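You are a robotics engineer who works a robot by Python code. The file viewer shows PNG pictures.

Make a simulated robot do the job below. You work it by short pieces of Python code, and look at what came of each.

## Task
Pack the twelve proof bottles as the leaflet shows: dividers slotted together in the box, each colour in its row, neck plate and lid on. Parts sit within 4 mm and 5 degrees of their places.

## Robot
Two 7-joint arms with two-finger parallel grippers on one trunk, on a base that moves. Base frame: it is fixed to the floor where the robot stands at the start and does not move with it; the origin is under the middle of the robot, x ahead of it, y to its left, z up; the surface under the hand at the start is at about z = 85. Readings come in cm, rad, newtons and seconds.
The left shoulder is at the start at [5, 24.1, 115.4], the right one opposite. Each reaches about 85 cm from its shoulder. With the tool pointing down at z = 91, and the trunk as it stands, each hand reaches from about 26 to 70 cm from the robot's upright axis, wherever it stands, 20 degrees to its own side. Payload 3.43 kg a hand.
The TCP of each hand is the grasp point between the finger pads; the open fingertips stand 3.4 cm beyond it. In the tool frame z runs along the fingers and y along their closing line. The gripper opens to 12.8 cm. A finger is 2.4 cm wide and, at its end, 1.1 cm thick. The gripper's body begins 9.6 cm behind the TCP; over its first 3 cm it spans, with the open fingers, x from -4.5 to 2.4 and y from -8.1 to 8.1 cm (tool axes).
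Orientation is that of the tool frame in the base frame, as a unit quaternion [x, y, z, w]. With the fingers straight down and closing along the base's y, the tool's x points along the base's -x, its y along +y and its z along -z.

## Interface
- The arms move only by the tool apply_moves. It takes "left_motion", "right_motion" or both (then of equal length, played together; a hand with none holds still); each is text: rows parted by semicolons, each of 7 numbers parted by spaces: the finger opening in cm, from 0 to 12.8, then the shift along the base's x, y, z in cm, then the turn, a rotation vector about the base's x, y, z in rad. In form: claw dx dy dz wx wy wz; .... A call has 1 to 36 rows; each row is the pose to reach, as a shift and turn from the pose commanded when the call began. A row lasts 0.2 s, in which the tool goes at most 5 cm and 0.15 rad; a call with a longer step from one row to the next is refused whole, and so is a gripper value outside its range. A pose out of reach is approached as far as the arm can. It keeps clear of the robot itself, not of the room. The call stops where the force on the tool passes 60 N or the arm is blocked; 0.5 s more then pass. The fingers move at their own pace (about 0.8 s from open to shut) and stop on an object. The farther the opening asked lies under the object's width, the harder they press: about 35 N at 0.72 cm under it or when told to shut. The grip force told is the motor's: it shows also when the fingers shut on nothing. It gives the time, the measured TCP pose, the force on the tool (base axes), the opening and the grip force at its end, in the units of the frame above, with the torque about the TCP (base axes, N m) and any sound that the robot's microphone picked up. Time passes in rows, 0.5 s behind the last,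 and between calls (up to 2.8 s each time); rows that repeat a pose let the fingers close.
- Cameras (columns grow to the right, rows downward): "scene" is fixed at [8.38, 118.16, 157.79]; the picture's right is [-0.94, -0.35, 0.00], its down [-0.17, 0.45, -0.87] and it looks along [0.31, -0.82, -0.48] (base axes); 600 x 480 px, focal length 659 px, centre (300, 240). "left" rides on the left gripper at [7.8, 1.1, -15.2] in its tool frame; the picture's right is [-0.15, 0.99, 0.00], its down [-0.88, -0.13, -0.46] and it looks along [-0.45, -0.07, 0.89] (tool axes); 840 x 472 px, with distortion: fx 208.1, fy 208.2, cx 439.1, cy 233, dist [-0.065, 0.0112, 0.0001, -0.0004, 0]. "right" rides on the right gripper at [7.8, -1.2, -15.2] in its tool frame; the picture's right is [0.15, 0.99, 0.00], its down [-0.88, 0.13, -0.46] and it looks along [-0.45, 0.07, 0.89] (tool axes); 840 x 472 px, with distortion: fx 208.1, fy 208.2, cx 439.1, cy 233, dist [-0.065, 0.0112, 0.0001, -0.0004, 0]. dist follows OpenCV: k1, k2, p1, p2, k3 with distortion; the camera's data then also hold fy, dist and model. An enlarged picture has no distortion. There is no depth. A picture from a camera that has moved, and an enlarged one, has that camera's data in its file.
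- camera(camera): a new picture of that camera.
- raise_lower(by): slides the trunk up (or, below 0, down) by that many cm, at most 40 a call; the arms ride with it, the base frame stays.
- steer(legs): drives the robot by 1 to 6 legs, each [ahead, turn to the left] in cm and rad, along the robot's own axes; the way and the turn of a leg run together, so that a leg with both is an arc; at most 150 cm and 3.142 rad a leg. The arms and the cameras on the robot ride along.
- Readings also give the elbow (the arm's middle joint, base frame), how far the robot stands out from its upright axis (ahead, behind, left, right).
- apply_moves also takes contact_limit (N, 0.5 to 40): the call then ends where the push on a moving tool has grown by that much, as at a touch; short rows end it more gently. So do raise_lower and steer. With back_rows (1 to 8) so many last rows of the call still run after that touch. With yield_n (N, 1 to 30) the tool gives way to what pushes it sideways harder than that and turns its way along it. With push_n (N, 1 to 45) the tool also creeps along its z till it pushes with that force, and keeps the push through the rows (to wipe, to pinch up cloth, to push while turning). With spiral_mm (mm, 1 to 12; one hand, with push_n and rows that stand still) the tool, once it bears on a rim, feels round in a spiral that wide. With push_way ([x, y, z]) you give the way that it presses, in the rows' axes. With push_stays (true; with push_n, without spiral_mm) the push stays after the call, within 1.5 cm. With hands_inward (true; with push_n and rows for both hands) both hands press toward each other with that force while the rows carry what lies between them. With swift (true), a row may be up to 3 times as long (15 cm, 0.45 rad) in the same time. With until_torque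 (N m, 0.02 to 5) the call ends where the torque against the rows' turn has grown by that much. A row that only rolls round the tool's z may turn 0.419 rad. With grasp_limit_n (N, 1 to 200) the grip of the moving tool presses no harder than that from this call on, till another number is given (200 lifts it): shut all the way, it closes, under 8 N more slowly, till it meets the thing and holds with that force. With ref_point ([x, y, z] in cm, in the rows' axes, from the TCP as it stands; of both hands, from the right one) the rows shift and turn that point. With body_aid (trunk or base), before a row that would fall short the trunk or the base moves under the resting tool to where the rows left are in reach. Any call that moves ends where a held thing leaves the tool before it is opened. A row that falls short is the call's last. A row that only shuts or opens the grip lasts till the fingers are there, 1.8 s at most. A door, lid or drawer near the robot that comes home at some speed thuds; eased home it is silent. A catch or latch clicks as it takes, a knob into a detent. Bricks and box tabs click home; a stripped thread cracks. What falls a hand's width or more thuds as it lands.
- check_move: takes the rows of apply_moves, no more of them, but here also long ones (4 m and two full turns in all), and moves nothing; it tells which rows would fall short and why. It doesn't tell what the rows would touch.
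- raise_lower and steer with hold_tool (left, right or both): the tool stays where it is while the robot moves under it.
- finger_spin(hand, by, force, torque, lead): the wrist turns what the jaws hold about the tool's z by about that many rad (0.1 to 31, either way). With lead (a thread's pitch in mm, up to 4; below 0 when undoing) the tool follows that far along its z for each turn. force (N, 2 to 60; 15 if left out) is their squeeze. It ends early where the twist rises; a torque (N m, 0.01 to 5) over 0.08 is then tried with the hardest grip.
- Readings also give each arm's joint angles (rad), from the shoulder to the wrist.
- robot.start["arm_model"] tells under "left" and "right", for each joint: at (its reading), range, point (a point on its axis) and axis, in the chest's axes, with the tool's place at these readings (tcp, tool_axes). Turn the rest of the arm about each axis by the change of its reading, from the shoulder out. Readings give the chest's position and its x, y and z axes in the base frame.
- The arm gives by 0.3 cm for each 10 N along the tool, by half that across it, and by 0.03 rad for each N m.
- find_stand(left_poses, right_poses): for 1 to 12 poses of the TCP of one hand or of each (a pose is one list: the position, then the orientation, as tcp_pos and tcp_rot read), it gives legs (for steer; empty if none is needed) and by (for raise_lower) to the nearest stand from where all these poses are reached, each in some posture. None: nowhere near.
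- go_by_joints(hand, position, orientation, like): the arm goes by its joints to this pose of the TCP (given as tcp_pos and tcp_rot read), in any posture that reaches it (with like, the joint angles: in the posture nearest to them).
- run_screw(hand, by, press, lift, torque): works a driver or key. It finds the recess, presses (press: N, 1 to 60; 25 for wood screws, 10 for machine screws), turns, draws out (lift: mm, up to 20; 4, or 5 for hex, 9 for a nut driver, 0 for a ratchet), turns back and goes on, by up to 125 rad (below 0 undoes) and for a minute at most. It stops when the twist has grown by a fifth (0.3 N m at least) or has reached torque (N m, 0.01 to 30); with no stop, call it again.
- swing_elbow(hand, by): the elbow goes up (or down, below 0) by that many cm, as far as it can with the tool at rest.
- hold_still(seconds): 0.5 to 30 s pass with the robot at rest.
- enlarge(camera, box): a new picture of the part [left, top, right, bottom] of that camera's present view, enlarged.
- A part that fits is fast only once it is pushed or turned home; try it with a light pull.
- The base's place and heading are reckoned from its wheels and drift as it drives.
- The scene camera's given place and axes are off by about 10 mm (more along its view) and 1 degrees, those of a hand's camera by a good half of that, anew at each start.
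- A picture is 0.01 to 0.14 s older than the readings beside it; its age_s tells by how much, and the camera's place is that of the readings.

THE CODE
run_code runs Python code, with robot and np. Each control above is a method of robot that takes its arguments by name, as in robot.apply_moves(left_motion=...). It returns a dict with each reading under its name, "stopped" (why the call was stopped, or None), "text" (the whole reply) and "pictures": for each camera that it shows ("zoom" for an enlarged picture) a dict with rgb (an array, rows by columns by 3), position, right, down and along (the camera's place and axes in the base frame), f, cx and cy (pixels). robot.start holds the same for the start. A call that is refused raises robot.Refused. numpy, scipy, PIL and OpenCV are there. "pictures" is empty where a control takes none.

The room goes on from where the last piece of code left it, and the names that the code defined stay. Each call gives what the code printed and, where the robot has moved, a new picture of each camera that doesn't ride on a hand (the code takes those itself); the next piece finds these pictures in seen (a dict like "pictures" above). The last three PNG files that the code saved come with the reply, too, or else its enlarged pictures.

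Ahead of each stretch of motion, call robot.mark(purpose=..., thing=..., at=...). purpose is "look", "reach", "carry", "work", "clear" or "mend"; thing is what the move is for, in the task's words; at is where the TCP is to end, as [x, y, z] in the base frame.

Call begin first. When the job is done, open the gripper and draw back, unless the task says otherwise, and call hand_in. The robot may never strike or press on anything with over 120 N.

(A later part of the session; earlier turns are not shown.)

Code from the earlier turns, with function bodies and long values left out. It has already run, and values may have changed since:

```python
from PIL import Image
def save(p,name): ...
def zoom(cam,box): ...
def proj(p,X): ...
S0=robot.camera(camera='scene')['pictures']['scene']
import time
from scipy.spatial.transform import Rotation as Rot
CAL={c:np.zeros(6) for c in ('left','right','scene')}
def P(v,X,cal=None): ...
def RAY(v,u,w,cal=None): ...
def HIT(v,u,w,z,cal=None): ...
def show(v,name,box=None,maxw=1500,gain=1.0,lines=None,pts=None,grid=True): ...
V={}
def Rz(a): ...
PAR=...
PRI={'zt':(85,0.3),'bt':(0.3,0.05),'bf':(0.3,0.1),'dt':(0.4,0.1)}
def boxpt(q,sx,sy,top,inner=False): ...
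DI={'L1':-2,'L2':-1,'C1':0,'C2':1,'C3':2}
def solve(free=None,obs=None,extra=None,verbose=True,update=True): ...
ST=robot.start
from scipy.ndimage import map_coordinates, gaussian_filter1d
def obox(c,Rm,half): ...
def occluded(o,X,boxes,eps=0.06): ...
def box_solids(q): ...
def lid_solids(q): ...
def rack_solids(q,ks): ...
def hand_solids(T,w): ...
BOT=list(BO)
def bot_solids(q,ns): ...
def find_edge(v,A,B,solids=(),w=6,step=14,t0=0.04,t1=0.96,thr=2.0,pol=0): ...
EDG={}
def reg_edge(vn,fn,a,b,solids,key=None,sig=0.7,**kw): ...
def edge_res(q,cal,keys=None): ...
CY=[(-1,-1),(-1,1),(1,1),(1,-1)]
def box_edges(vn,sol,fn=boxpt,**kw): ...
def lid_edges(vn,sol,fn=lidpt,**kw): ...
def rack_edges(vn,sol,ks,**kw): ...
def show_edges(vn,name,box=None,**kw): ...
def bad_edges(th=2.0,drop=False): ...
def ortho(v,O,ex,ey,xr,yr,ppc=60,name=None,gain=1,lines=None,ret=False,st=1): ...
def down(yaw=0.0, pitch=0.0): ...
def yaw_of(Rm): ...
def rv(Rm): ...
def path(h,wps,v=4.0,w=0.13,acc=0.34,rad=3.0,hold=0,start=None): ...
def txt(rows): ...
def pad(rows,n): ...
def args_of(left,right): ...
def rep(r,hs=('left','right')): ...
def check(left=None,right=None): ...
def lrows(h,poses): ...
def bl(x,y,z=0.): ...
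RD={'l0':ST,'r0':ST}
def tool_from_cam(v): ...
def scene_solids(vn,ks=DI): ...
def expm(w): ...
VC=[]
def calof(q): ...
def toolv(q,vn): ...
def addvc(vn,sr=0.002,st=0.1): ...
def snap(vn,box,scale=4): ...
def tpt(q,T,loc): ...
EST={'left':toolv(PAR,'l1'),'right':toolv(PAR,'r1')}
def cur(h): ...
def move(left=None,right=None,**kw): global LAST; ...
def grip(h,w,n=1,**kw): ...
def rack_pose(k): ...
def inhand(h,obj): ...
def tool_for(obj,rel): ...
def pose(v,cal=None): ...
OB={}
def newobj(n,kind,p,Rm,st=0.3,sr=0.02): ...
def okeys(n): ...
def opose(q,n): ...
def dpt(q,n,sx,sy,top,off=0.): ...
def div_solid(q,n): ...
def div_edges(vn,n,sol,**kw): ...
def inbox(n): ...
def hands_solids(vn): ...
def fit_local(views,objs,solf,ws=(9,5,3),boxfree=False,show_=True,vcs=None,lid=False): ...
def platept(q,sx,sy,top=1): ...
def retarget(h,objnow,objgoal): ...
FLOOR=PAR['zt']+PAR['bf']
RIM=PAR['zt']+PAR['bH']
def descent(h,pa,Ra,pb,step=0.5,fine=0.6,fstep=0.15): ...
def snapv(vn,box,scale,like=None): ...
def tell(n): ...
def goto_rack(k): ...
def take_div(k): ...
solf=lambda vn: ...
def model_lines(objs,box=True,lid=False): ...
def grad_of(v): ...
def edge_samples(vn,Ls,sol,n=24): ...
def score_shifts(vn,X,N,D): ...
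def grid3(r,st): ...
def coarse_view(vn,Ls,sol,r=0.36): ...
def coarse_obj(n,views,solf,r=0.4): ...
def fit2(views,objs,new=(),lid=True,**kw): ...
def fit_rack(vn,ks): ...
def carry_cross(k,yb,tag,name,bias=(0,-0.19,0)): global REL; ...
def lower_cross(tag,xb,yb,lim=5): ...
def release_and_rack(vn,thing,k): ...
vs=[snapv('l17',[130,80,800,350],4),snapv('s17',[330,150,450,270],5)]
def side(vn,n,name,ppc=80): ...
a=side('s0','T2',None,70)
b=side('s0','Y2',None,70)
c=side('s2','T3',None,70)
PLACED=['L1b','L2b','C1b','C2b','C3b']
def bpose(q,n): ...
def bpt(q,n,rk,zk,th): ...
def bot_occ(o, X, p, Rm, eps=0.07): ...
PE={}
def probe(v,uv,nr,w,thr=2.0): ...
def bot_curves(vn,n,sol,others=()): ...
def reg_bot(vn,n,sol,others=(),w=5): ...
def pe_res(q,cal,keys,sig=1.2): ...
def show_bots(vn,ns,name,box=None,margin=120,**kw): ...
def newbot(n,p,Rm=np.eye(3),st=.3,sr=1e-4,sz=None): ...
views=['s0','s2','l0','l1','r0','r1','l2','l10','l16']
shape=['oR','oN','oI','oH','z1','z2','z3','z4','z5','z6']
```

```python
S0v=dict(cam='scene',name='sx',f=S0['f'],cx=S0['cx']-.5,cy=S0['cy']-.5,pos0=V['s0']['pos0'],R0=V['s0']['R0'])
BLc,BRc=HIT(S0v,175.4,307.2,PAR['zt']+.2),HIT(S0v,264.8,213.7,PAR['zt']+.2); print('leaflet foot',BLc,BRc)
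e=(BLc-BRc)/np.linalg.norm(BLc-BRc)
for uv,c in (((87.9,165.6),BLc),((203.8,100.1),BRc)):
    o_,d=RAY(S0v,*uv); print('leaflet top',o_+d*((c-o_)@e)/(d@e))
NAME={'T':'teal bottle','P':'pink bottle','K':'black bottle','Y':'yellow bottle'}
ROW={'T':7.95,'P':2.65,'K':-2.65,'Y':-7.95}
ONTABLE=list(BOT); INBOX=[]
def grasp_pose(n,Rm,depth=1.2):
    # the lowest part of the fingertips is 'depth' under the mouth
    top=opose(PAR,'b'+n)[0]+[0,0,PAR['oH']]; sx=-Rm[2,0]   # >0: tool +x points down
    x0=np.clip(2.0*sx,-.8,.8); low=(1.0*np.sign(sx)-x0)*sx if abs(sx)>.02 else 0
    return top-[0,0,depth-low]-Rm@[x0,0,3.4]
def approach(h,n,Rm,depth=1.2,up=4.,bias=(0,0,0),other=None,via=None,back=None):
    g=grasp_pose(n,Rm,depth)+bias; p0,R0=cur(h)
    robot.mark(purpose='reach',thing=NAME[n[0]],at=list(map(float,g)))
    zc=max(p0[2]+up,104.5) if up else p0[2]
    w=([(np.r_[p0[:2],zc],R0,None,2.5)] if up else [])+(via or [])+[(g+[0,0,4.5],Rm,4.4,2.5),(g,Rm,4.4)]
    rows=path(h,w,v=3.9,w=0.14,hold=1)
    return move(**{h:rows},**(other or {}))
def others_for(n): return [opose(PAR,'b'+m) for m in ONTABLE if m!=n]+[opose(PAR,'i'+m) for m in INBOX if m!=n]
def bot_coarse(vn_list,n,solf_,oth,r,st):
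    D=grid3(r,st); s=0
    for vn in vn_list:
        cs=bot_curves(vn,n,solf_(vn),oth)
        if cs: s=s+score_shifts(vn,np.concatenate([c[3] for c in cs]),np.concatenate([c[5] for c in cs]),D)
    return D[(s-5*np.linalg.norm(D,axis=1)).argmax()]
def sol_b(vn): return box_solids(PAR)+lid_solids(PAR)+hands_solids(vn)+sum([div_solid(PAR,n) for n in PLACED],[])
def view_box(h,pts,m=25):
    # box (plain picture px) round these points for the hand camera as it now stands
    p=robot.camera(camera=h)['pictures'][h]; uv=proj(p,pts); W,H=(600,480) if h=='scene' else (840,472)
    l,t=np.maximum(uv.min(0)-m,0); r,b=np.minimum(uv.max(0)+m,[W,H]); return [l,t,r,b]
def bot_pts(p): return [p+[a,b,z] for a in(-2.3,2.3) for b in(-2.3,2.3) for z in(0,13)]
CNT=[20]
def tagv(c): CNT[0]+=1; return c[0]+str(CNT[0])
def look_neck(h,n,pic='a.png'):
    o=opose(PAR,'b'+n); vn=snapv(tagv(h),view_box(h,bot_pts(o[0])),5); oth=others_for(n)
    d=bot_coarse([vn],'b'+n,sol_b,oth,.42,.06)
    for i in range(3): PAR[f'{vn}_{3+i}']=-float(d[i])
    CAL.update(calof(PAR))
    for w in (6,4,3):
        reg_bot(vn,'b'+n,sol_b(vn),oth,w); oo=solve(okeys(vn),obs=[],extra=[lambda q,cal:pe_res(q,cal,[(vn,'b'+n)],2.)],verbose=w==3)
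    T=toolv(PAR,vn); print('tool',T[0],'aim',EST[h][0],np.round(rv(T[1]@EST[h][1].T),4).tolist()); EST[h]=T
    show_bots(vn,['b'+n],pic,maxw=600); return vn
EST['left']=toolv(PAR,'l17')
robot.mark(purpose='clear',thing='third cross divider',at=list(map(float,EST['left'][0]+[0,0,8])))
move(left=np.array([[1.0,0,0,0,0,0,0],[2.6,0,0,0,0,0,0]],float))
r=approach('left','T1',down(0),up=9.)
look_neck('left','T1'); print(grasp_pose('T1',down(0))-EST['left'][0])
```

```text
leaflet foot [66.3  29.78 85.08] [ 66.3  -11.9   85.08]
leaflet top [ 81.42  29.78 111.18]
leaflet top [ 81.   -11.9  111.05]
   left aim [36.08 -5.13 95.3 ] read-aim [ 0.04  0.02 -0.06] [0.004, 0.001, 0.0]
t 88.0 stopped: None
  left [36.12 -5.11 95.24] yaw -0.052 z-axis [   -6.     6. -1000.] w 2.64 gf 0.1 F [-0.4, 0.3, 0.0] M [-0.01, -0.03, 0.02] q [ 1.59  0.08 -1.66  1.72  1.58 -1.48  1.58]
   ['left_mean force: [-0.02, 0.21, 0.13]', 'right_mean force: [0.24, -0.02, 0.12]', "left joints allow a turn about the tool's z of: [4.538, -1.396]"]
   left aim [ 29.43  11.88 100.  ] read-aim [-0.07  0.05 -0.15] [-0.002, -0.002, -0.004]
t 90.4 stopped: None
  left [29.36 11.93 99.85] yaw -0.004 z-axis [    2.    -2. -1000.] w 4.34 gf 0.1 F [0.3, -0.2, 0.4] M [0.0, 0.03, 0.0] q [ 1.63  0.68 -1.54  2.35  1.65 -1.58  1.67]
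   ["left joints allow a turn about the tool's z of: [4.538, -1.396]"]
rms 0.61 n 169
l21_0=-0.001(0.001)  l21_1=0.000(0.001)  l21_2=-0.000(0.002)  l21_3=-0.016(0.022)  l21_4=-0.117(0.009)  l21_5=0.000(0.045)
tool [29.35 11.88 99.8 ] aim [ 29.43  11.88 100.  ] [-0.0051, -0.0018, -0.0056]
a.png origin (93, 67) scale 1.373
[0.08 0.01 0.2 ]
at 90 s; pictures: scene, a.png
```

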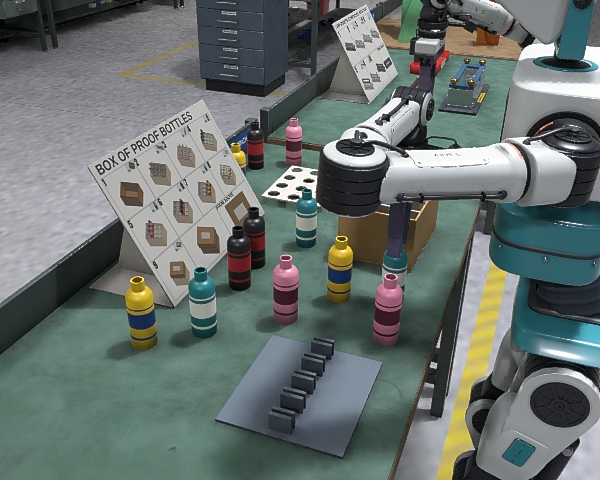

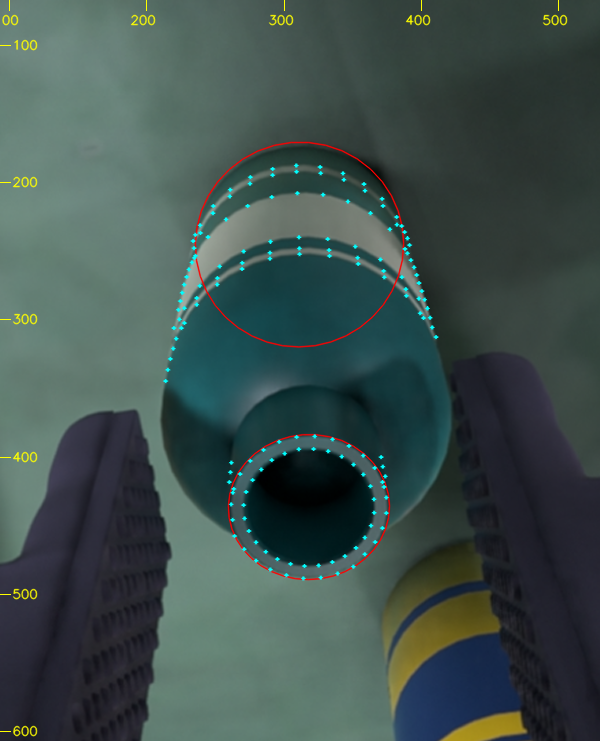

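```python
RELB={}
def take_bottle(h,n,depth=1.2):
    p,Rm=EST[h]; d=grasp_pose(n,Rm,depth)-p; d[2]=np.clip(d[2],-.15,.15) if abs(d[2])>.12 else 0
    assert np.linalg.norm(d)<0.7,d
    r=move(**{h:np.array([np.r_[3.2,d,0,0,0],np.r_[0,d,0,0,0]])})
    RELB[h]=inhand(h,opose(PAR,'b'+n)); print('in hand',RELB[h][0])
    assert 1.7<r[h+'_gripper_width']<2.35
    ONTABLE.remove(n)
def hover(h,n,xb,dyaw=0.,via=None,other=None,bias=(0,0,0),lift=15.):
    p0,R0=cur(h); o=(bl(xb,ROW[n[0]],RIM+0.5)+bias,Rz(dyaw)); pt,Rt=tool_for(o,RELB[h])
    robot.mark(purpose='carry',thing=NAME[n[0]],at=list(map(float,pt-[0,0,12.2])))
    rows=path(h,[(p0+[0,0,lift+.8],R0,None,2.5)]+(via or [])+[(pt+[0,0,3],Rt,None,2.),(pt,Rt,None)],v=3.9,w=0.14,hold=1); print(len(rows))
    return move(**{h:rows},**(other or {}))
def grid_edges(vn,sol,w):
    for i in range(4):
        a,b=CY[i],CY[(i+1)%4]
        for e in [(1,),(1,True),(0,)]: reg_edge(vn,boxpt,a+e,b+e,sol,w=w,step=22)
        if vn[0]=='s': reg_edge(vn,boxpt,a+(0,),a+(1,),sol,w=w,step=22)
def top_edges(vn,sol,w):
    for n in PLACED:
        for sy in(-1,1): reg_edge(vn,dpt,(n,-1,sy,1),(n,1,sy,1),sol,w=w,step=22)
def bsol(p,Rm): return [obox(p+Rm@[0,0,5.3],Rm@Rz(a),[2.3,1.2,5.4]) for a in(0,np.pi/4,np.pi/2,3*np.pi/4)]+[obox(p+Rm@[0,0,11.8],Rm,[1.2,1.2,1.3])]
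def box_pts(): return [boxpt(PAR,a,b,t) for a,b in CY for t in(0,1)]
def look_held(h,n,obj,cams=None,pics=True):
    cams=cams or [h,'right' if h=='left' else 'left','scene']
    p,Rm=EST[h]; newbot(obj,p+Rm@RELB[h][0],Rm@RELB[h][1],st=.3,sr=.03)
    vs=[snapv(tagv(c),view_box(c,box_pts()+bot_pts(opose(PAR,obj)[0]),8),5 if c!='right' or h=='right' else 4) for c in cams]
    oth=others_for(n); so=sum([bsol(*o) for o in oth],[])
    for vn in vs:
        if vn in VC: print(vn,coarse_view(vn,model_lines(PLACED),sol_b(vn)+so+bsol(*opose(PAR,obj))),end=' ')
    d=bot_coarse(vs,obj,sol_b,oth,.4,.05); print('coarse',d)
    for i in range(3): PAR[f'{obj}_{3+i}']=float(d[i])
    free=okeys(obj)+sum([okeys(v) for v in vs if v in VC],[])+(['bx','by','ba'] if 'scene' in cams else [])
    for w in (6,4,3):
        for vn in vs:
            reg_bot(vn,obj,sol_b(vn),oth,w); grid_edges(vn,sol_b(vn)+so+bsol(*opose(PAR,obj)),w)
        keys=[k for k in EDG if k[0] in vs]; pk=[(vn,obj) for vn in vs]
        b0=np.array([PAR['bx'],PAR['by'],PAR['ba']]) if w==6 else b0
        oo=solve(free,obs=[],extra=[lambda q,cal:edge_res(q,cal,keys),lambda q,cal:pe_res(q,cal,pk,2.),lambda q,cal:(np.array([q['bx'],q['by'],q['ba']])-b0)/[.1,.1,.005]],verbose=False)
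    follow_box(b0)
    print('rms',np.sqrt(np.mean(oo.fun**2)).round(2),'pts',[sum(len(x[2]) for x in PE[k]) for k in pk],'edges',len(keys),'box',np.round([PAR['bx'],PAR['by'],PAR['ba']],3).tolist())
    p,Rm=inbox(obj); print(obj,'foot in box',p-[0,0,FLOOR],'mouth',(p+Rm[:,2]*PAR['oH'])[:2])
    EST[h]=toolv(PAR,vs[0])
    if pics:
        ims=[]
        for vn in vs:
            v=V[vn]; ks=[k for k in EDG if k[0]==vn]; pts=[EDG[k][6] for k in ks]+[x[3] for x in PE[(vn,obj)]]; th=np.linspace(0,2*np.pi,40)
            show(v,'tmp.png',lines=[bpt(PAR,obj,'oN','oH',th),bpt(PAR,obj,'oR',0.,th)],pts=np.concatenate(pts) if pts else None,grid=False)
            im=Image.open('tmp.png'); ims.append(np.array(im.resize((int(im.width*520/im.height),520),Image.LANCZOS)))
        Image.fromarray(np.hstack(ims)).save('b.png'); os.remove('tmp.png')
    return vs
import os
def follow_box(b0):
    # what lies in the box rides with it
    D=Rz(PAR['ba']-b0[2]); c0=np.array([b0[0],b0[1],0]); c1=np.array([PAR['bx'],PAR['by'],0])
    for m in PLACED+['i'+x for x in INBOX]:
        k,p,Rm=OB[m]; OB[m]=(k,c1+D@(p-c0),D@Rm)
take_bottle('left','T1')
r=hover('left','T1',-5.3)
vs=look_held('left','T1','hT1')
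```

```text
left aim [29.43 11.9  99.95] read-aim [ 0.18  0.05 -0.  ] [0.003, 0.002, 0.01]
t 91.4 stopped: None
  left [29.61 11.95 99.95] yaw 0.004 z-axis [    0.    -2. -1000.] w 2.03 gf 34.7 F [-0.9, -1.3, 0.0] M [0.01, -0.02, -0.04] q [ 1.63  0.68 -1.54  2.34  1.65 -1.59  1.66]
   ["left joints allow a turn about the tool's z of: [4.538, -1.396]"]
in hand [ 0.02  0.06 15.07]
11
   left aim [ 30.9   -2.17 112.58] read-aim [-0.    0.14 -0.18] [0.007, -0.0, 0.008]
t 93.8 stopped: None
  left [ 30.9   -2.03 112.4 ] yaw 0.002 z-axis [    2.     2. -1000.] w 2.03 gf 34.8 F [0.7, -0.1, 0.1] M [0.02, 0.0, 0.0] q [ 1.93  0.17 -1.41  1.85  1.98 -1.68  1.73]
   ["left joints allow a turn about the tool's z of: [4.712, -1.92]"]
l22 [ 0.18 -0.13 -0.09] r23 [-0.04  0.   -0.13] coarse [ 0.05 -0.   -0.1 ]
rms 0.39 pts [139, 102, 99] edges 30 box [35.834, -10.366, -0.047]
hT1 foot in box [-5.28  7.99 12.09] mouth [-5.26  7.97]
tmp.png origin (0, 0) scale 1.7261
tmp.png origin (0, 0) scale 1.0169
tmp.png origin (0, 0) scale 1.676
at 94 s; pictures: scene
```

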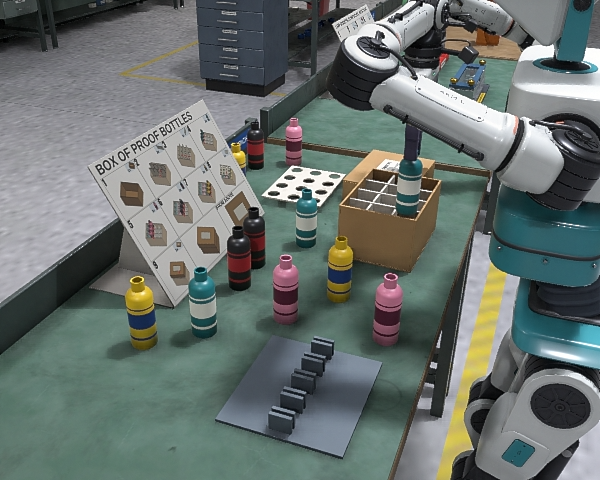

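View /workdir/runs/start0/b.png

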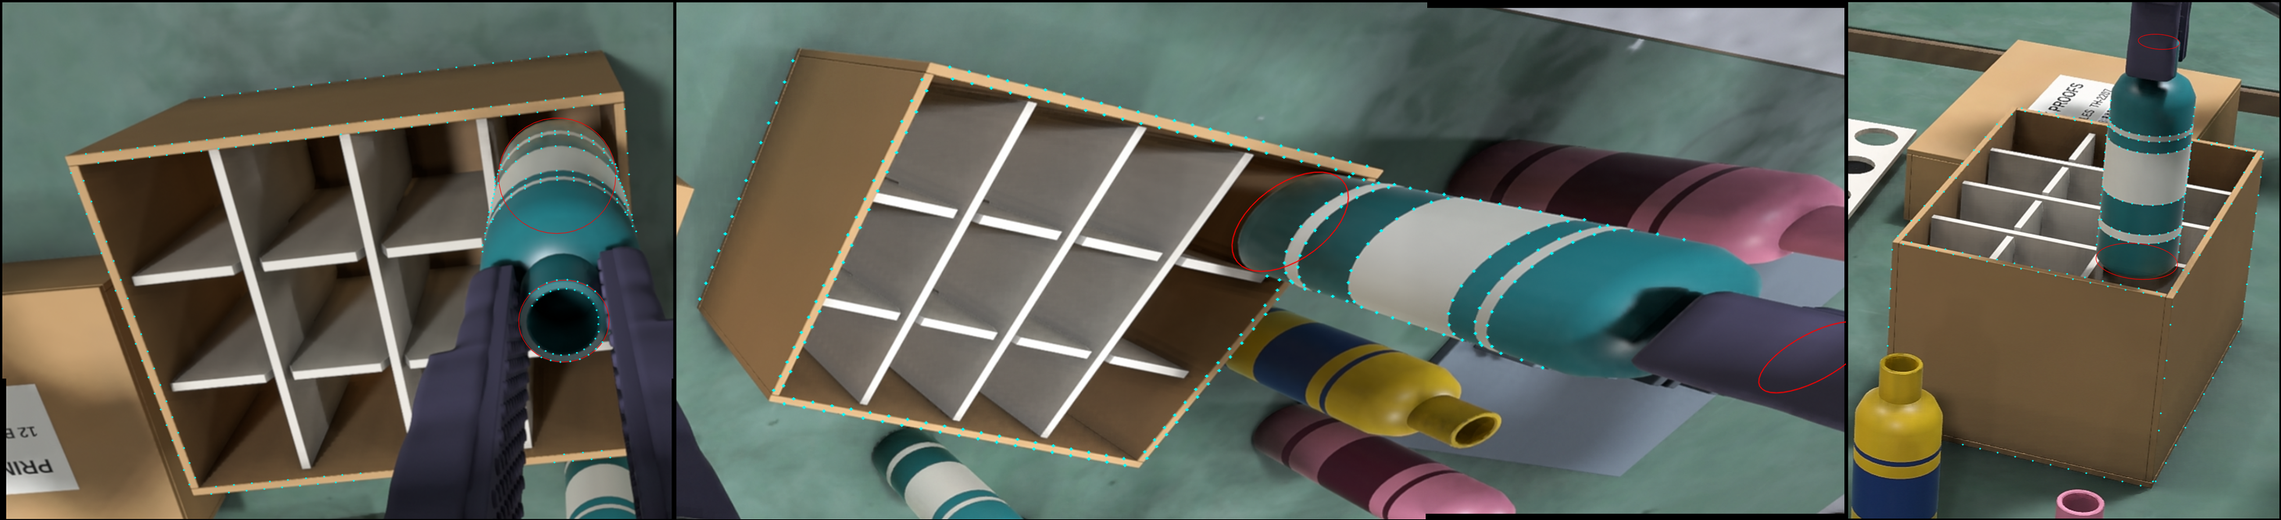

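```python
_show=show
def show(v,name,*a,**k):
    import io,contextlib
    if name=='tmp.png':
        with contextlib.redirect_stdout(io.StringIO()): _show(v,'tmp.bmp',*a,**k)
    else: _show(v,name,*a,**k)
def pic3(vs,obj,name='b.png',H=460):
    ims=[]
    for vn in vs:
        v=V[vn]; ks=[k for k in EDG if k[0]==vn]; pts=[EDG[k][6] for k in ks]+[x[3] for x in PE.get((vn,obj),[])]; th=np.linspace(0,2*np.pi,40)
        show(v,'tmp.png',lines=[bpt(PAR,obj,'oN','oH',th),bpt(PAR,obj,'oR',0.,th)],pts=np.concatenate(pts) if pts else None,grid=False)
        im=Image.open('tmp.bmp'); ims.append(np.array(im.resize((int(im.width*H/im.height),H),Image.LANCZOS)))
    Image.fromarray(np.hstack(ims)).save(name)
def lower_bottle(h,n,xb,lim=4):
    on=opose(PAR,'h'+n); yb=ROW[n[0]]
    p,Rm=inbox('h'+n); assert np.hypot(p[0]-xb,p[1]-yb)<0.6 and Rm[2,2]>0.9985
    zc=on[1][:,2]; Rg=expm(np.cross(zc,[0,0,1.]))@on[1]
    pa,Ra=retarget(h,on,(bl(xb,yb,on[0][2]-0.05),Rg)); pb,_=retarget(h,on,(bl(xb,yb,FLOOR-0.12),Rg))
    rows=descent(h,pa,Ra,pb,fine=0.45); print(len(rows),rows[0],rows[-1][3])
    r=move(**{h:rows},contact_limit=lim); left=r[h+'_tcp_pos'][2]-pb[2]-0.12; print('above floor by reading',round(left,2))
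    if r['stopped'] and abs(left)<0.3: EST[h]=(pb+[0,0,0.12],Ra)
    assert left<0.35
    newbot('i'+n,bl(xb,yb,FLOOR),st=.2,sr=.01,sz=.2); INBOX.append(n)
    return r
def let_go(h,n,w=3.4):
    robot.mark(purpose='clear',thing=NAME[n[0]],at=list(map(float,EST[h][0]+[0,0,4])))
    return move(**{h:np.array([[2.6,0,0,0,0,0,0],[w,0,0,0,0,0,0]],float)})
r=lower_bottle('left','T1',-5.3)
z=zoom('scene',[335,150,445,238]); save(z,'a.png')
```

```text
28 [ 0.   -0.04 -0.01 -0.05 -0.   -0.    0.  ] -12.213911672735492
   left aim [ 30.92  -2.19 100.28] read-aim [ 0.05 -0.02 -0.06] [0.002, 0.002, 0.002]
t 99.9 stopped: None
  left [ 30.97  -2.21 100.22] yaw 0.002 z-axis [   -0.     2. -1000.] w 2.03 gf 35.3 F [-0.3, -0.2, 1.0] M [-0.02, -0.01, 0.04] q [ 1.75  0.17 -1.63  1.97  1.72 -1.48  1.79]
   ["left joints allow a turn about the tool's z of: [4.712, -1.222]"]
above floor by reading -0.18
at 100 s; pictures: scene, a.png
```

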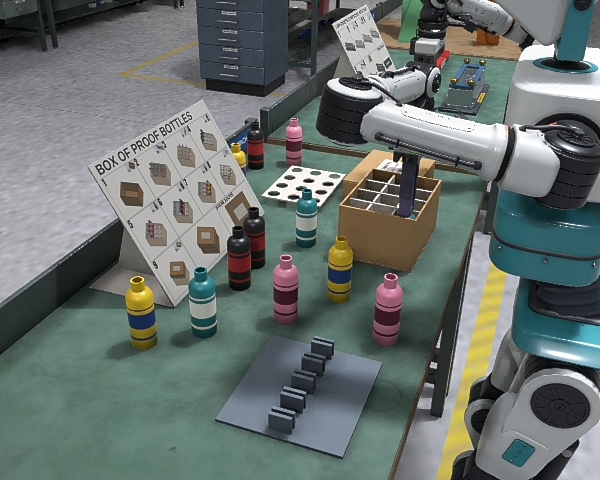

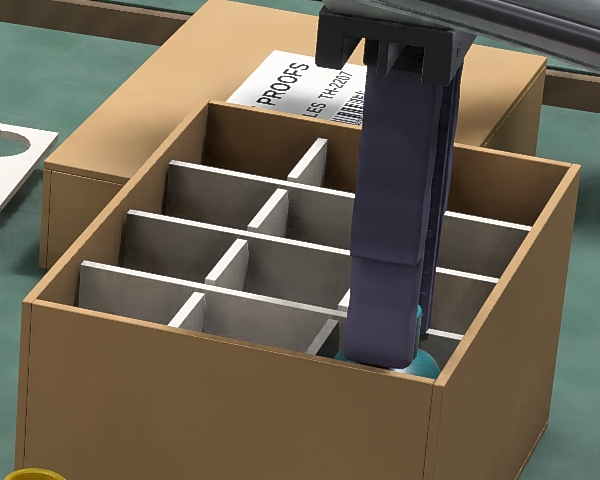

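```python
def let_go(h,n,w=2.7):
    robot.mark(purpose='clear',thing=NAME[n[0]],at=list(map(float,EST[h][0]+[0,0,4])))
    return move(**{h:np.array([[w,0,0,0,0,0,0]],float)})
let_go('left','T1')
check(left=lrows('left',[(EST['left'][0]+[0,0,4],down(0)),(grasp_pose('T2',down(0))+[0,0,4],down(0)),(grasp_pose('T2',down(0)),down(0)),(grasp_pose('T2',down(0))+[0,0,15.8],down(0))]))
r=approach('left','T2',down(0),up=5.,bias=np.array([0,0.1,0.05]))
look_neck('left','T2'); print(grasp_pose('T2',down(0))-EST['left'][0])
```

```text
left aim [ 30.92  -2.19 100.28] read-aim [ 0.04 -0.01 -0.06] [0.002, 0.0, 0.002]
t 100.6 stopped: None
  left [ 30.96  -2.2  100.22] yaw 0.002 z-axis [    2.     2. -1000.] w 2.76 gf 0.1 F [0.1, 0.3, -0.6] M [-0.01, 0.01, -0.02] q [ 1.75  0.17 -1.63  1.97  1.72 -1.48  1.79]
   ['left_mean force: [-0.47, 0.01, -0.1]', 'right_mean force: [0.16, 0.08, 0.05]', "left joints allow a turn about the tool's z of: [4.712, -1.222]"]
every row is in reach
   left aim [ 57.94  34.17 100.05] read-aim [0.02 0.15 0.06] [0.004, -0.002, -0.004]
t 104.2 stopped: None
  left [ 57.96  34.32 100.11] yaw -0.004 z-axis [    2.     4. -1000.] w 4.42 gf 0.1 F [-0.2, -0.2, 0.0] M [0.0, 0.03, -0.02] q [ 1.65  0.74 -1.62  1.11  1.62 -1.6   0.38]
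   ["left joints allow a turn about the tool's z of: [3.316, -2.618]"]
rms 0.56 n 170
l25_0=-0.002(0.001)  l25_1=0.001(0.002)  l25_2=-0.000(0.002)  l25_3=-0.002(0.023)  l25_4=-0.026(0.009)  l25_5=-0.091(0.047)
tool [ 57.84  34.22 100.09] aim [ 57.94  34.17 100.05] [0.0029, -0.0032, -0.0016]
a.png origin (85, 66) scale 1.3636
[ 0.1  -0.15 -0.09]
at 104 s; pictures: scene, a.png
```

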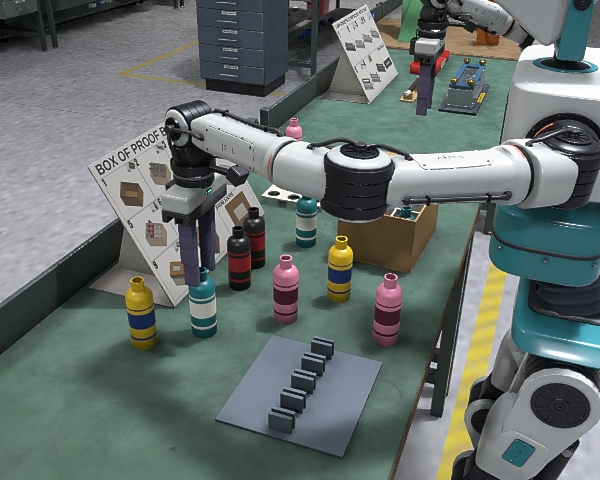

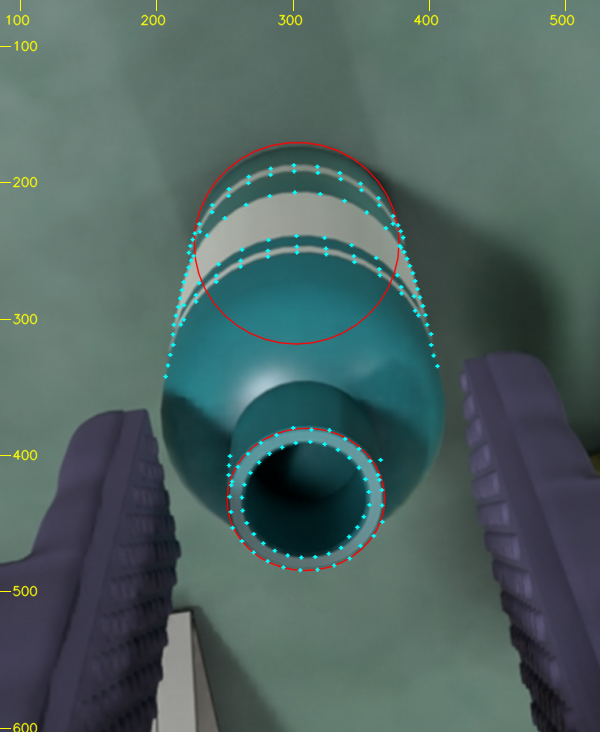

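```python
take_bottle('left','T2')
r=hover('left','T2',0.)
vs=look_held('left','T2','hT2',pics=False); pic3(vs,'hT2')
```

```text
left aim [ 57.93  34.06 100.09] read-aim [ 0.14 -0.01  0.01] [0.001, -0.001, -0.0]
t 105.3 stopped: None
  left [ 58.07  34.05 100.1 ] yaw -0.002 z-axis [    4.     4. -1000.] w 2.03 gf 35.9 F [-0.2, 0.1, -0.1] M [0.02, 0.0, -0.05] q [ 1.65  0.73 -1.62  1.11  1.61 -1.6   0.38]
   ["left joints allow a turn about the tool's z of: [3.316, -2.618]"]
in hand [ 0.04 -0.03 15.21]
19
   left aim [ 36.2   -2.43 112.72] read-aim [-0.   -0.05 -0.1 ] [-0.005, 0.001, -0.0]
t 109.4 stopped: None
  left [ 36.2   -2.48 112.62] yaw -0.002 z-axis [    2.    -2. -1000.] w 2.03 gf 34.6 F [0.4, -0.2, -1.0] M [-0.05, 0.0, 0.03] q [ 2.    0.17 -1.55  1.68  2.   -1.62  1.52]
   ["left joints allow a turn about the tool's z of: [4.538, -1.92]"]
l26 [ 0.   -0.36  0.27] r27 [ 0.09 -0.36 -0.22] coarse [ 0.25 -0.4  -0.15]
rms 0.44 pts [119, 102, 102] edges 31 box [35.736, -9.972, -0.055]
hT2 foot in box [ 0.13  7.43 12.15] mouth [0.19 7.46]
at 109 s; pictures: scene, b.png
```

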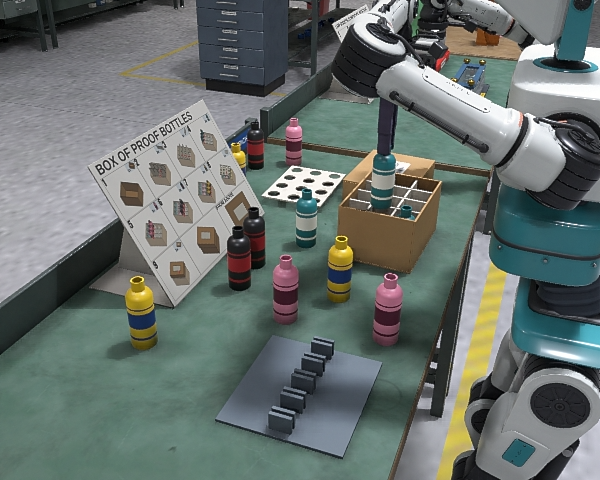

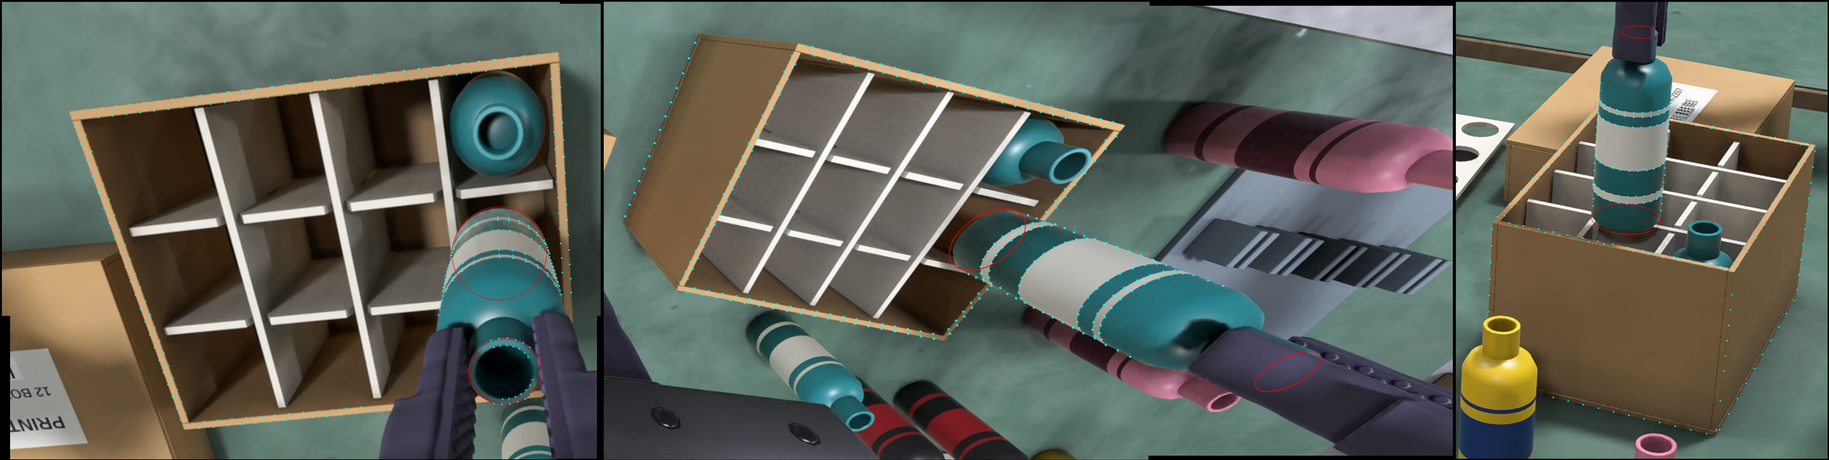

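```python
vz=dict(cam='scene',name='sz',rgb=z['rgb'],f=z['f'],cx=z['cx']-.5,cy=z['cy']-.5,pos0=V['s0']['pos0'],R0=V['s0']['R0'])
q=dict(PAR); q.update(bx=35.834,by=-10.366,ba=-0.047)
show(vz,'a.png',lines=[[boxpt(q,*c,1) for c in CY+CY[:1]],[boxpt(q,*c,1,True) for c in CY+CY[:1]]],maxw=1200)
z2=zoom('scene',[360,110,410,150]); save(z2,'c.png')
vs=look_held('left','T2','hT2',pics=False)
```

```text
a.png origin (0, 0) scale 2.0
l29 [-0.09 -0.09  0.05] r30 [-0.04 -0.04 -0.13] coarse [ 0.05  0.05 -0.15]
rms 0.36 pts [119, 102, 102] edges 31 box [35.735, -9.95, -0.055]
hT2 foot in box [ 0.13  7.46 12.16] mouth [0.18 7.44]
at 109 s; pictures: a.png, c.png
```

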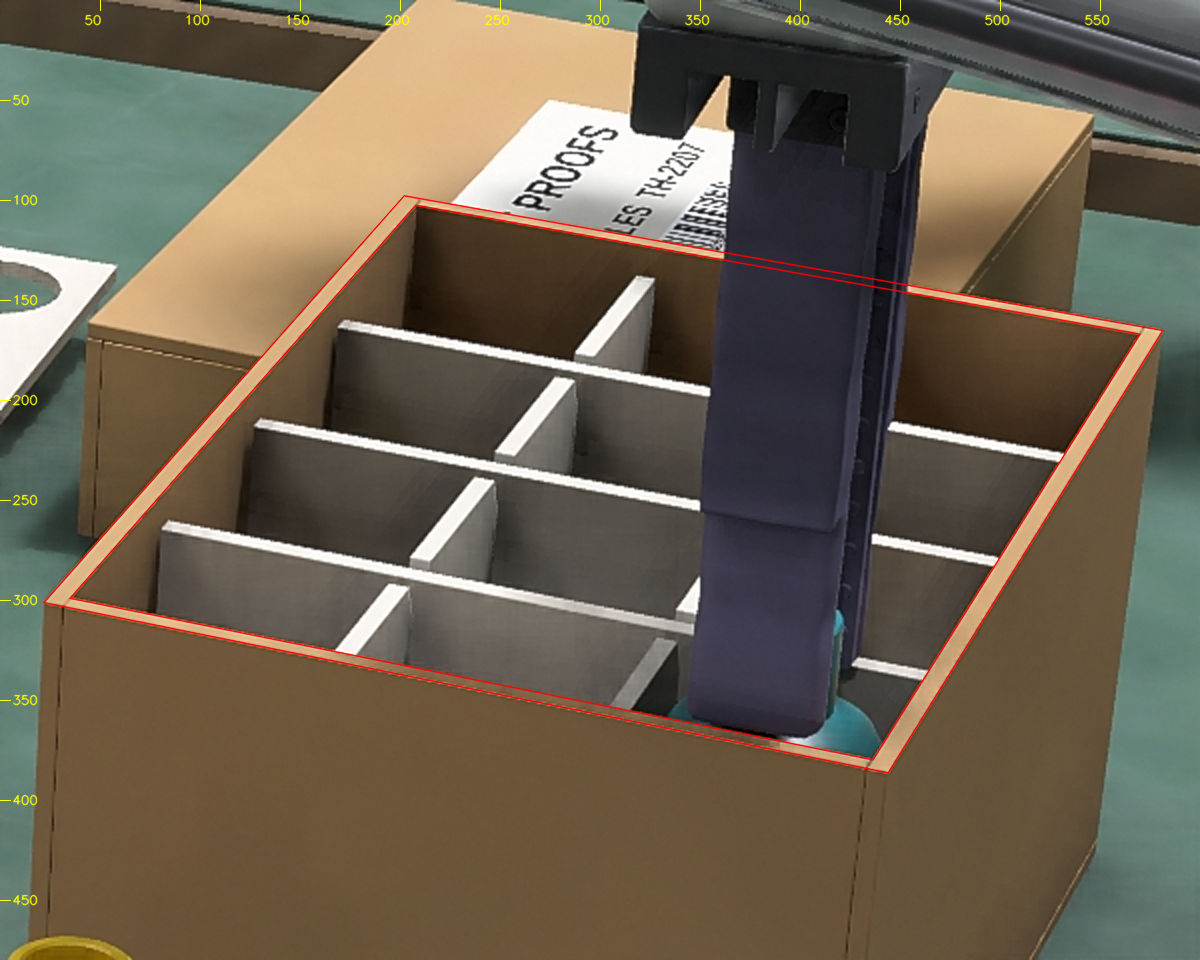

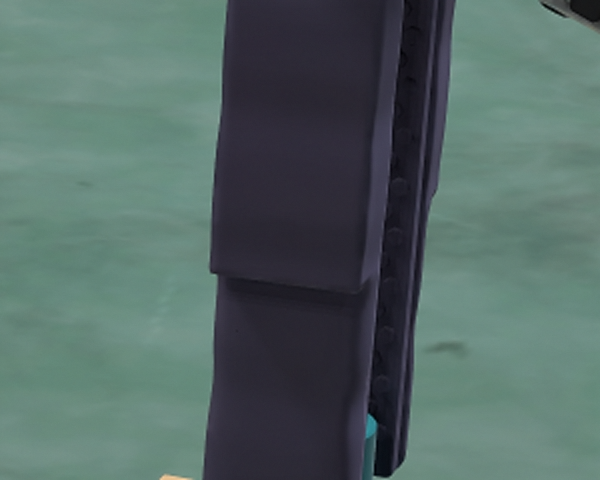

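```python
r=lower_bottle('left','T2',0.)
let_go('left','T2',3.0)
r=approach('left','T3',down(0),depth=1.1,up=4.)
look_neck('left','T3'); print(grasp_pose('T3',down(0),1.1)-EST['left'][0])
```

```text
28 [ 0.   -0.17  0.53 -0.05 -0.   -0.    0.  ] -12.278637805977297
   left aim [ 36.12  -1.99 100.5 ] read-aim [-0.09  0.06  0.1 ] [0.003, 0.002, 0.001]
t 115.3 stopped: None
  left [ 36.03  -1.93 100.6 ] yaw -0.002 z-axis [    2.    -2. -1000.] w 2.03 gf 35.0 F [-0.3, -1.0, 0.6] M [0.01, -0.02, -0.01] q [ 1.83  0.18 -1.72  1.82  1.79 -1.41  1.59]
   ["left joints allow a turn about the tool's z of: [4.538, -2.094]"]
above floor by reading -0.02
   left aim [ 36.12  -1.99 100.5 ] read-aim [ 0.13 -0.05  0.22] [0.003, 0.0, 0.001]
t 116.0 stopped: None
  left [ 36.25  -2.04 100.72] yaw -0.002 z-axis [    4.    -2. -1000.] w 3.01 gf 0.1 F [0.3, -0.8, 2.7] M [0.01, 0.02, -0.01] q [ 1.83  0.18 -1.72  1.82  1.79 -1.41  1.6 ]
   ['left_mean force: [0.4, -0.49, 2.27]', 'right_mean force: [0.17, -0.17, 0.2]', "left joints allow a turn about the tool's z of: [4.538, -2.094]"]
   left aim [ 52.4   -2.49 100.1 ] read-aim [-0.14  0.17  0.08] [0.004, -0.006, -0.002]
t 118.0 stopped: None
  left [ 52.26  -2.32 100.18] yaw -0.002 z-axis [    6.     4. -1000.] w 4.32 gf 0.1 F [-0.3, -0.1, 0.2] M [-0.03, 0.0, -0.01] q [ 1.73  0.01 -1.74  1.09  1.78 -1.5   1.05]
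   ["left joints allow a turn about the tool's z of: [4.014, -1.92]"]
rms 0.58 n 170
l32_0=-0.001(0.001)  l32_1=0.003(0.002)  l32_2=-0.000(0.002)  l32_3=-0.110(0.026)  l32_4=0.002(0.009)  l32_5=0.043(0.050)
tool [ 52.3   -2.33 100.13] aim [ 52.4   -2.49 100.1 ] [0.0026, -0.0036, -0.0041]
a.png origin (87, 71) scale 1.3667
[ 0.11 -0.16 -0.03]
at 118 s; pictures: scene, a.png
```

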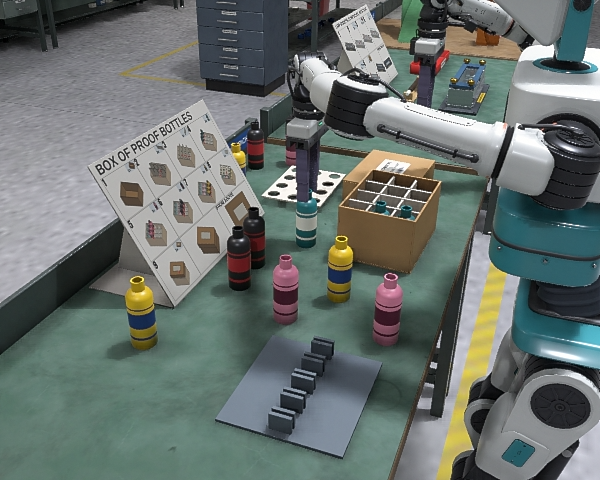

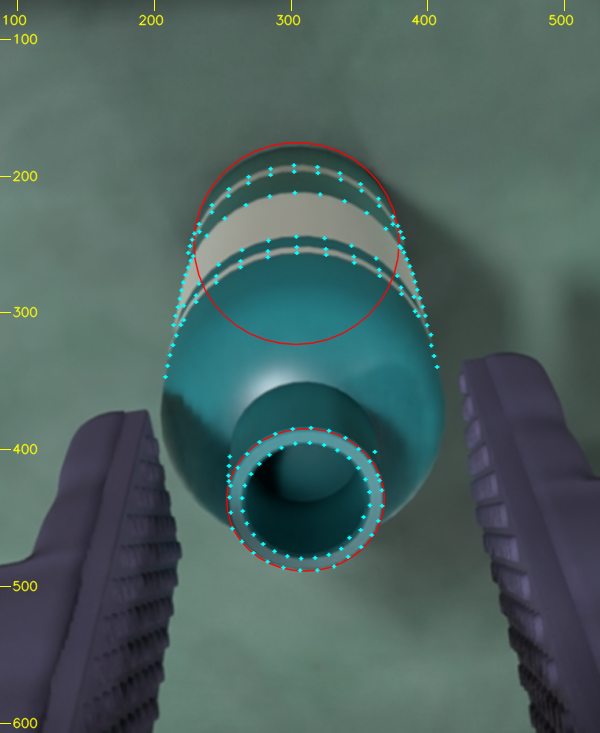

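```python
def take_bottle(h,n,depth=1.2):
    p,Rm=EST[h]; d=grasp_pose(n,Rm,depth)-p; d[2]=d[2] if abs(d[2])>.06 else 0
    assert np.linalg.norm(d)<0.7,d
    r=move(**{h:np.array([np.r_[3.2,d,0,0,0],np.r_[0,d,0,0,0]])})
    RELB[h]=inhand(h,opose(PAR,'b'+n)); print('in hand',RELB[h][0])
    assert 1.7<r[h+'_gripper_width']<2.35
    ONTABLE.remove(n)
take_bottle('left','T3',0.95)
r=hover('left','T3',5.3)
vs=look_held('left','T3','hT3',pics=False); pic3(vs,'hT3')
```

```text
left aim [ 52.4   -2.49 100.25] read-aim [ 0.08 -0.08 -0.13] [0.001, -0.002, 0.002]
t 119.2 stopped: None
  left [ 52.48  -2.57 100.12] yaw -0.002 z-axis [    6.     4. -1000.] w 2.03 gf 35.0 F [0.7, 0.3, -0.5] M [0.03, 0.0, 0.02] q [ 1.73  0.   -1.74  1.07  1.78 -1.5   1.04]
   ["left joints allow a turn about the tool's z of: [4.014, -1.92]"]
in hand [ 0.05 -0.03 15.37]
11
   left aim [ 41.46  -2.31 112.88] read-aim [ 0.04 -0.11 -0.18] [0.001, -0.0, 0.004]
t 121.6 stopped: None
  left [ 41.5   -2.42 112.7 ] yaw 0.000 z-axis [    4.     4. -1000.] w 2.03 gf 34.9 F [-0.3, 0.3, 0.3] M [0.01, -0.01, 0.03] q [ 1.98  0.14 -1.58  1.49  1.96 -1.65  1.36]
   ["left joints allow a turn about the tool's z of: [4.363, -2.094]"]
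l33 [ 0.   -0.18  0.09] r34 [-0.09 -0.18 -0.04] coarse [ 0.05 -0.2  -0.1 ]
rms 0.38 pts [120, 108, 102] edges 28 box [35.766, -9.856, -0.051]
hT3 foot in box [ 5.35  7.78 12.09] mouth [5.37 7.75]
at 122 s; pictures: scene, b.png
```

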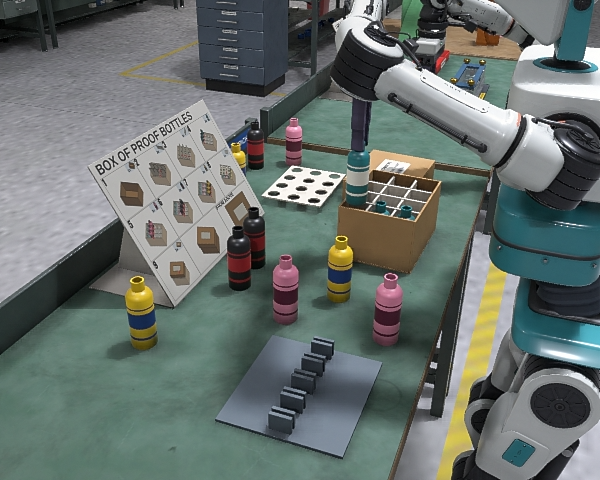

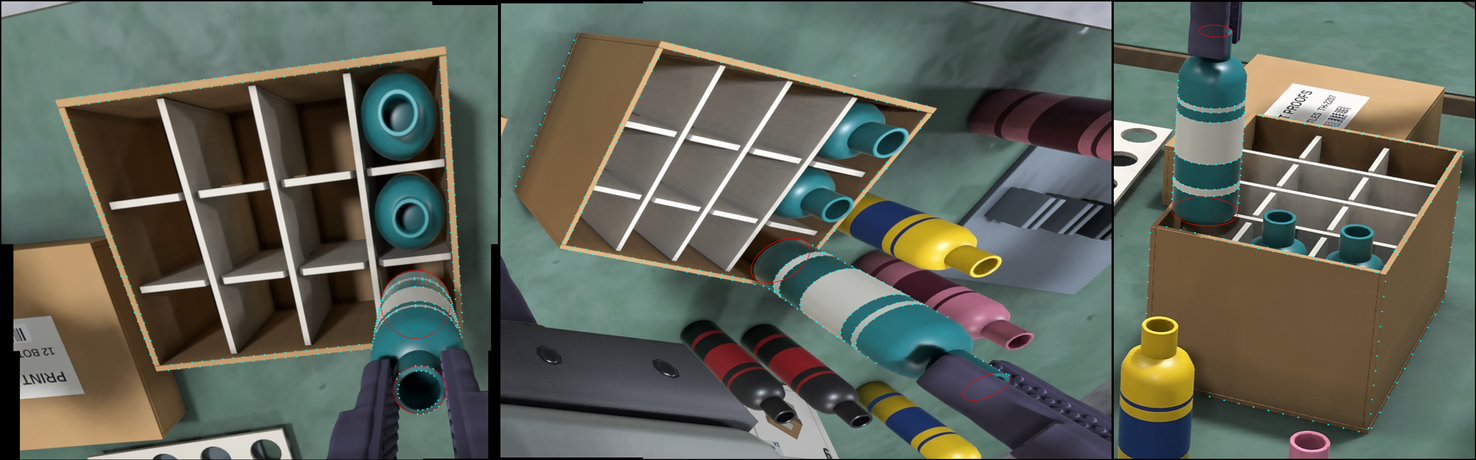

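```python
r=lower_bottle('left','T3',5.3)
let_go('left','T3',2.8)
r=approach('left','P1',down(0),depth=1.25,up=4.)
look_neck('left','P1'); print(grasp_pose('P1',down(0),1.25)-EST['left'][0])
```

```text
28 [ 0.   -0.06  0.2  -0.05 -0.   -0.    0.  ] -12.205303688087355
   left aim [ 41.43  -2.2  100.58] read-aim [-0.   -0.16  0.1 ] [0.004, -0.001, -0.0]
t 127.5 stopped: None
  left [ 41.43  -2.36 100.68] yaw -0.002 z-axis [    6.     4. -1000.] w 2.03 gf 35.5 F [-0.3, 1.3, 0.9] M [0.02, 0.01, 0.03] q [ 1.8   0.15 -1.74  1.61  1.79 -1.44  1.43]
   ["left joints allow a turn about the tool's z of: [4.363, -1.571]"]
above floor by reading -0.02
   left aim [ 41.43  -2.2  100.58] read-aim [-0.   -0.16  0.1 ] [0.004, -0.001, -0.0]
t 128.3 stopped: None
  left [ 41.43  -2.36 100.68] yaw -0.002 z-axis [    6.     4. -1000.] w 2.82 gf 0.2 F [-0.5, -0.4, 0.5] M [0.01, -0.02, 0.0] q [ 1.8   0.15 -1.74  1.61  1.79 -1.44  1.43]
   ['left_mean force: [-0.02, -0.06, 0.0]', 'right_mean force: [0.14, 0.08, 0.05]', "left joints allow a turn about the tool's z of: [4.363, -1.571]"]
   left aim [27.56 24.01 99.95] read-aim [ 0.1  -0.04 -0.04] [0.002, 0.002, 0.006]
t 131.5 stopped: None
  left [27.66 23.97 99.91] yaw 0.006 z-axis [   -2.     2. -1000.] w 4.36 gf 0.0 F [0.5, -0.9, -0.3] M [-0.01, 0.02, 0.0] q [ 1.86  1.2  -1.78  2.51  1.69 -1.53  1.3 ]
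   ["left joints allow a turn about the tool's z of: [4.189, -1.571]"]
rms 0.58 n 168
l36_0=-0.001(0.001)  l36_1=0.001(0.002)  l36_2=-0.000(0.002)  l36_3=-0.013(0.022)  l36_4=-0.082(0.009)  l36_5=0.011(0.047)
tool [27.59 23.94 99.98] aim [27.56 24.01 99.95] [0.0022, 0.0001, 0.0029]
a.png origin (87, 66) scale 1.3667
[-0.02  0.08 -0.03]
at 132 s; pictures: scene, a.png
```

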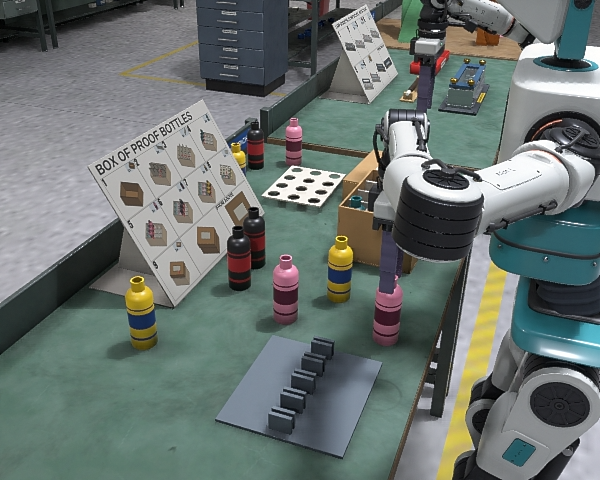

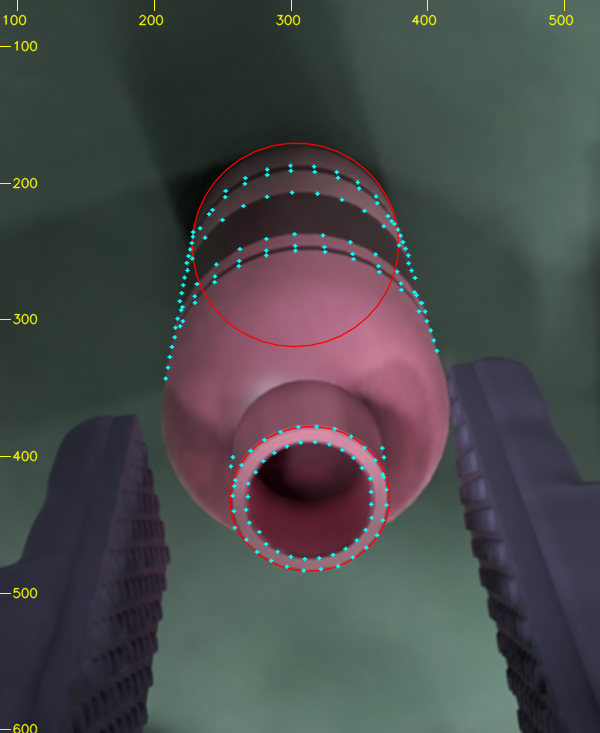

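```python
take_bottle('left','P1',1.2)
r=hover('left','P1',-5.3)
vs=look_held('left','P1','hP1',pics=False); pic3(vs,'hP1')
```

```text
left aim [27.56 24.01 99.98] read-aim [0.08 0.07 0.05] [-0.0, -0.0, 0.003]
t 132.5 stopped: None
  left [ 27.64  24.08 100.03] yaw 0.006 z-axis [   -0.     2. -1000.] w 2.02 gf 35.2 F [-1.0, -0.2, -0.2] M [0.0, 0.01, -0.04] q [ 1.86  1.2  -1.78  2.51  1.69 -1.53  1.3 ]
   ["left joints allow a turn about the tool's z of: [4.189, -1.571]"]
in hand [-0.   -0.03 15.09]
16
   left aim [ 30.61  -6.95 112.6 ] read-aim [ 0.11 -0.03  0.26] [-0.002, -0.0, 0.003]
t 135.9 stopped: None
  left [ 30.72  -6.98 112.86] yaw 0.006 z-axis [    0.     0. -1000.] w 2.02 gf 35.3 F [-0.4, 0.3, 0.3] M [0.02, 0.0, 0.01] q [ 2.14  0.03 -1.6   1.7   2.13 -1.49  1.65]
   ["left joints allow a turn about the tool's z of: [4.712, -1.745]"]
l37 [ 0.09 -0.04  0.05] r38 [-0.04 -0.04 -0.13] coarse [-0.05 -0.    0.05]
rms 0.4 pts [138, 102, 102] edges 31 box [35.772, -9.843, -0.052]
hP1 foot in box [-5.33  2.66 12.25] mouth [-5.33  2.64]
at 136 s; pictures: scene, b.png
```

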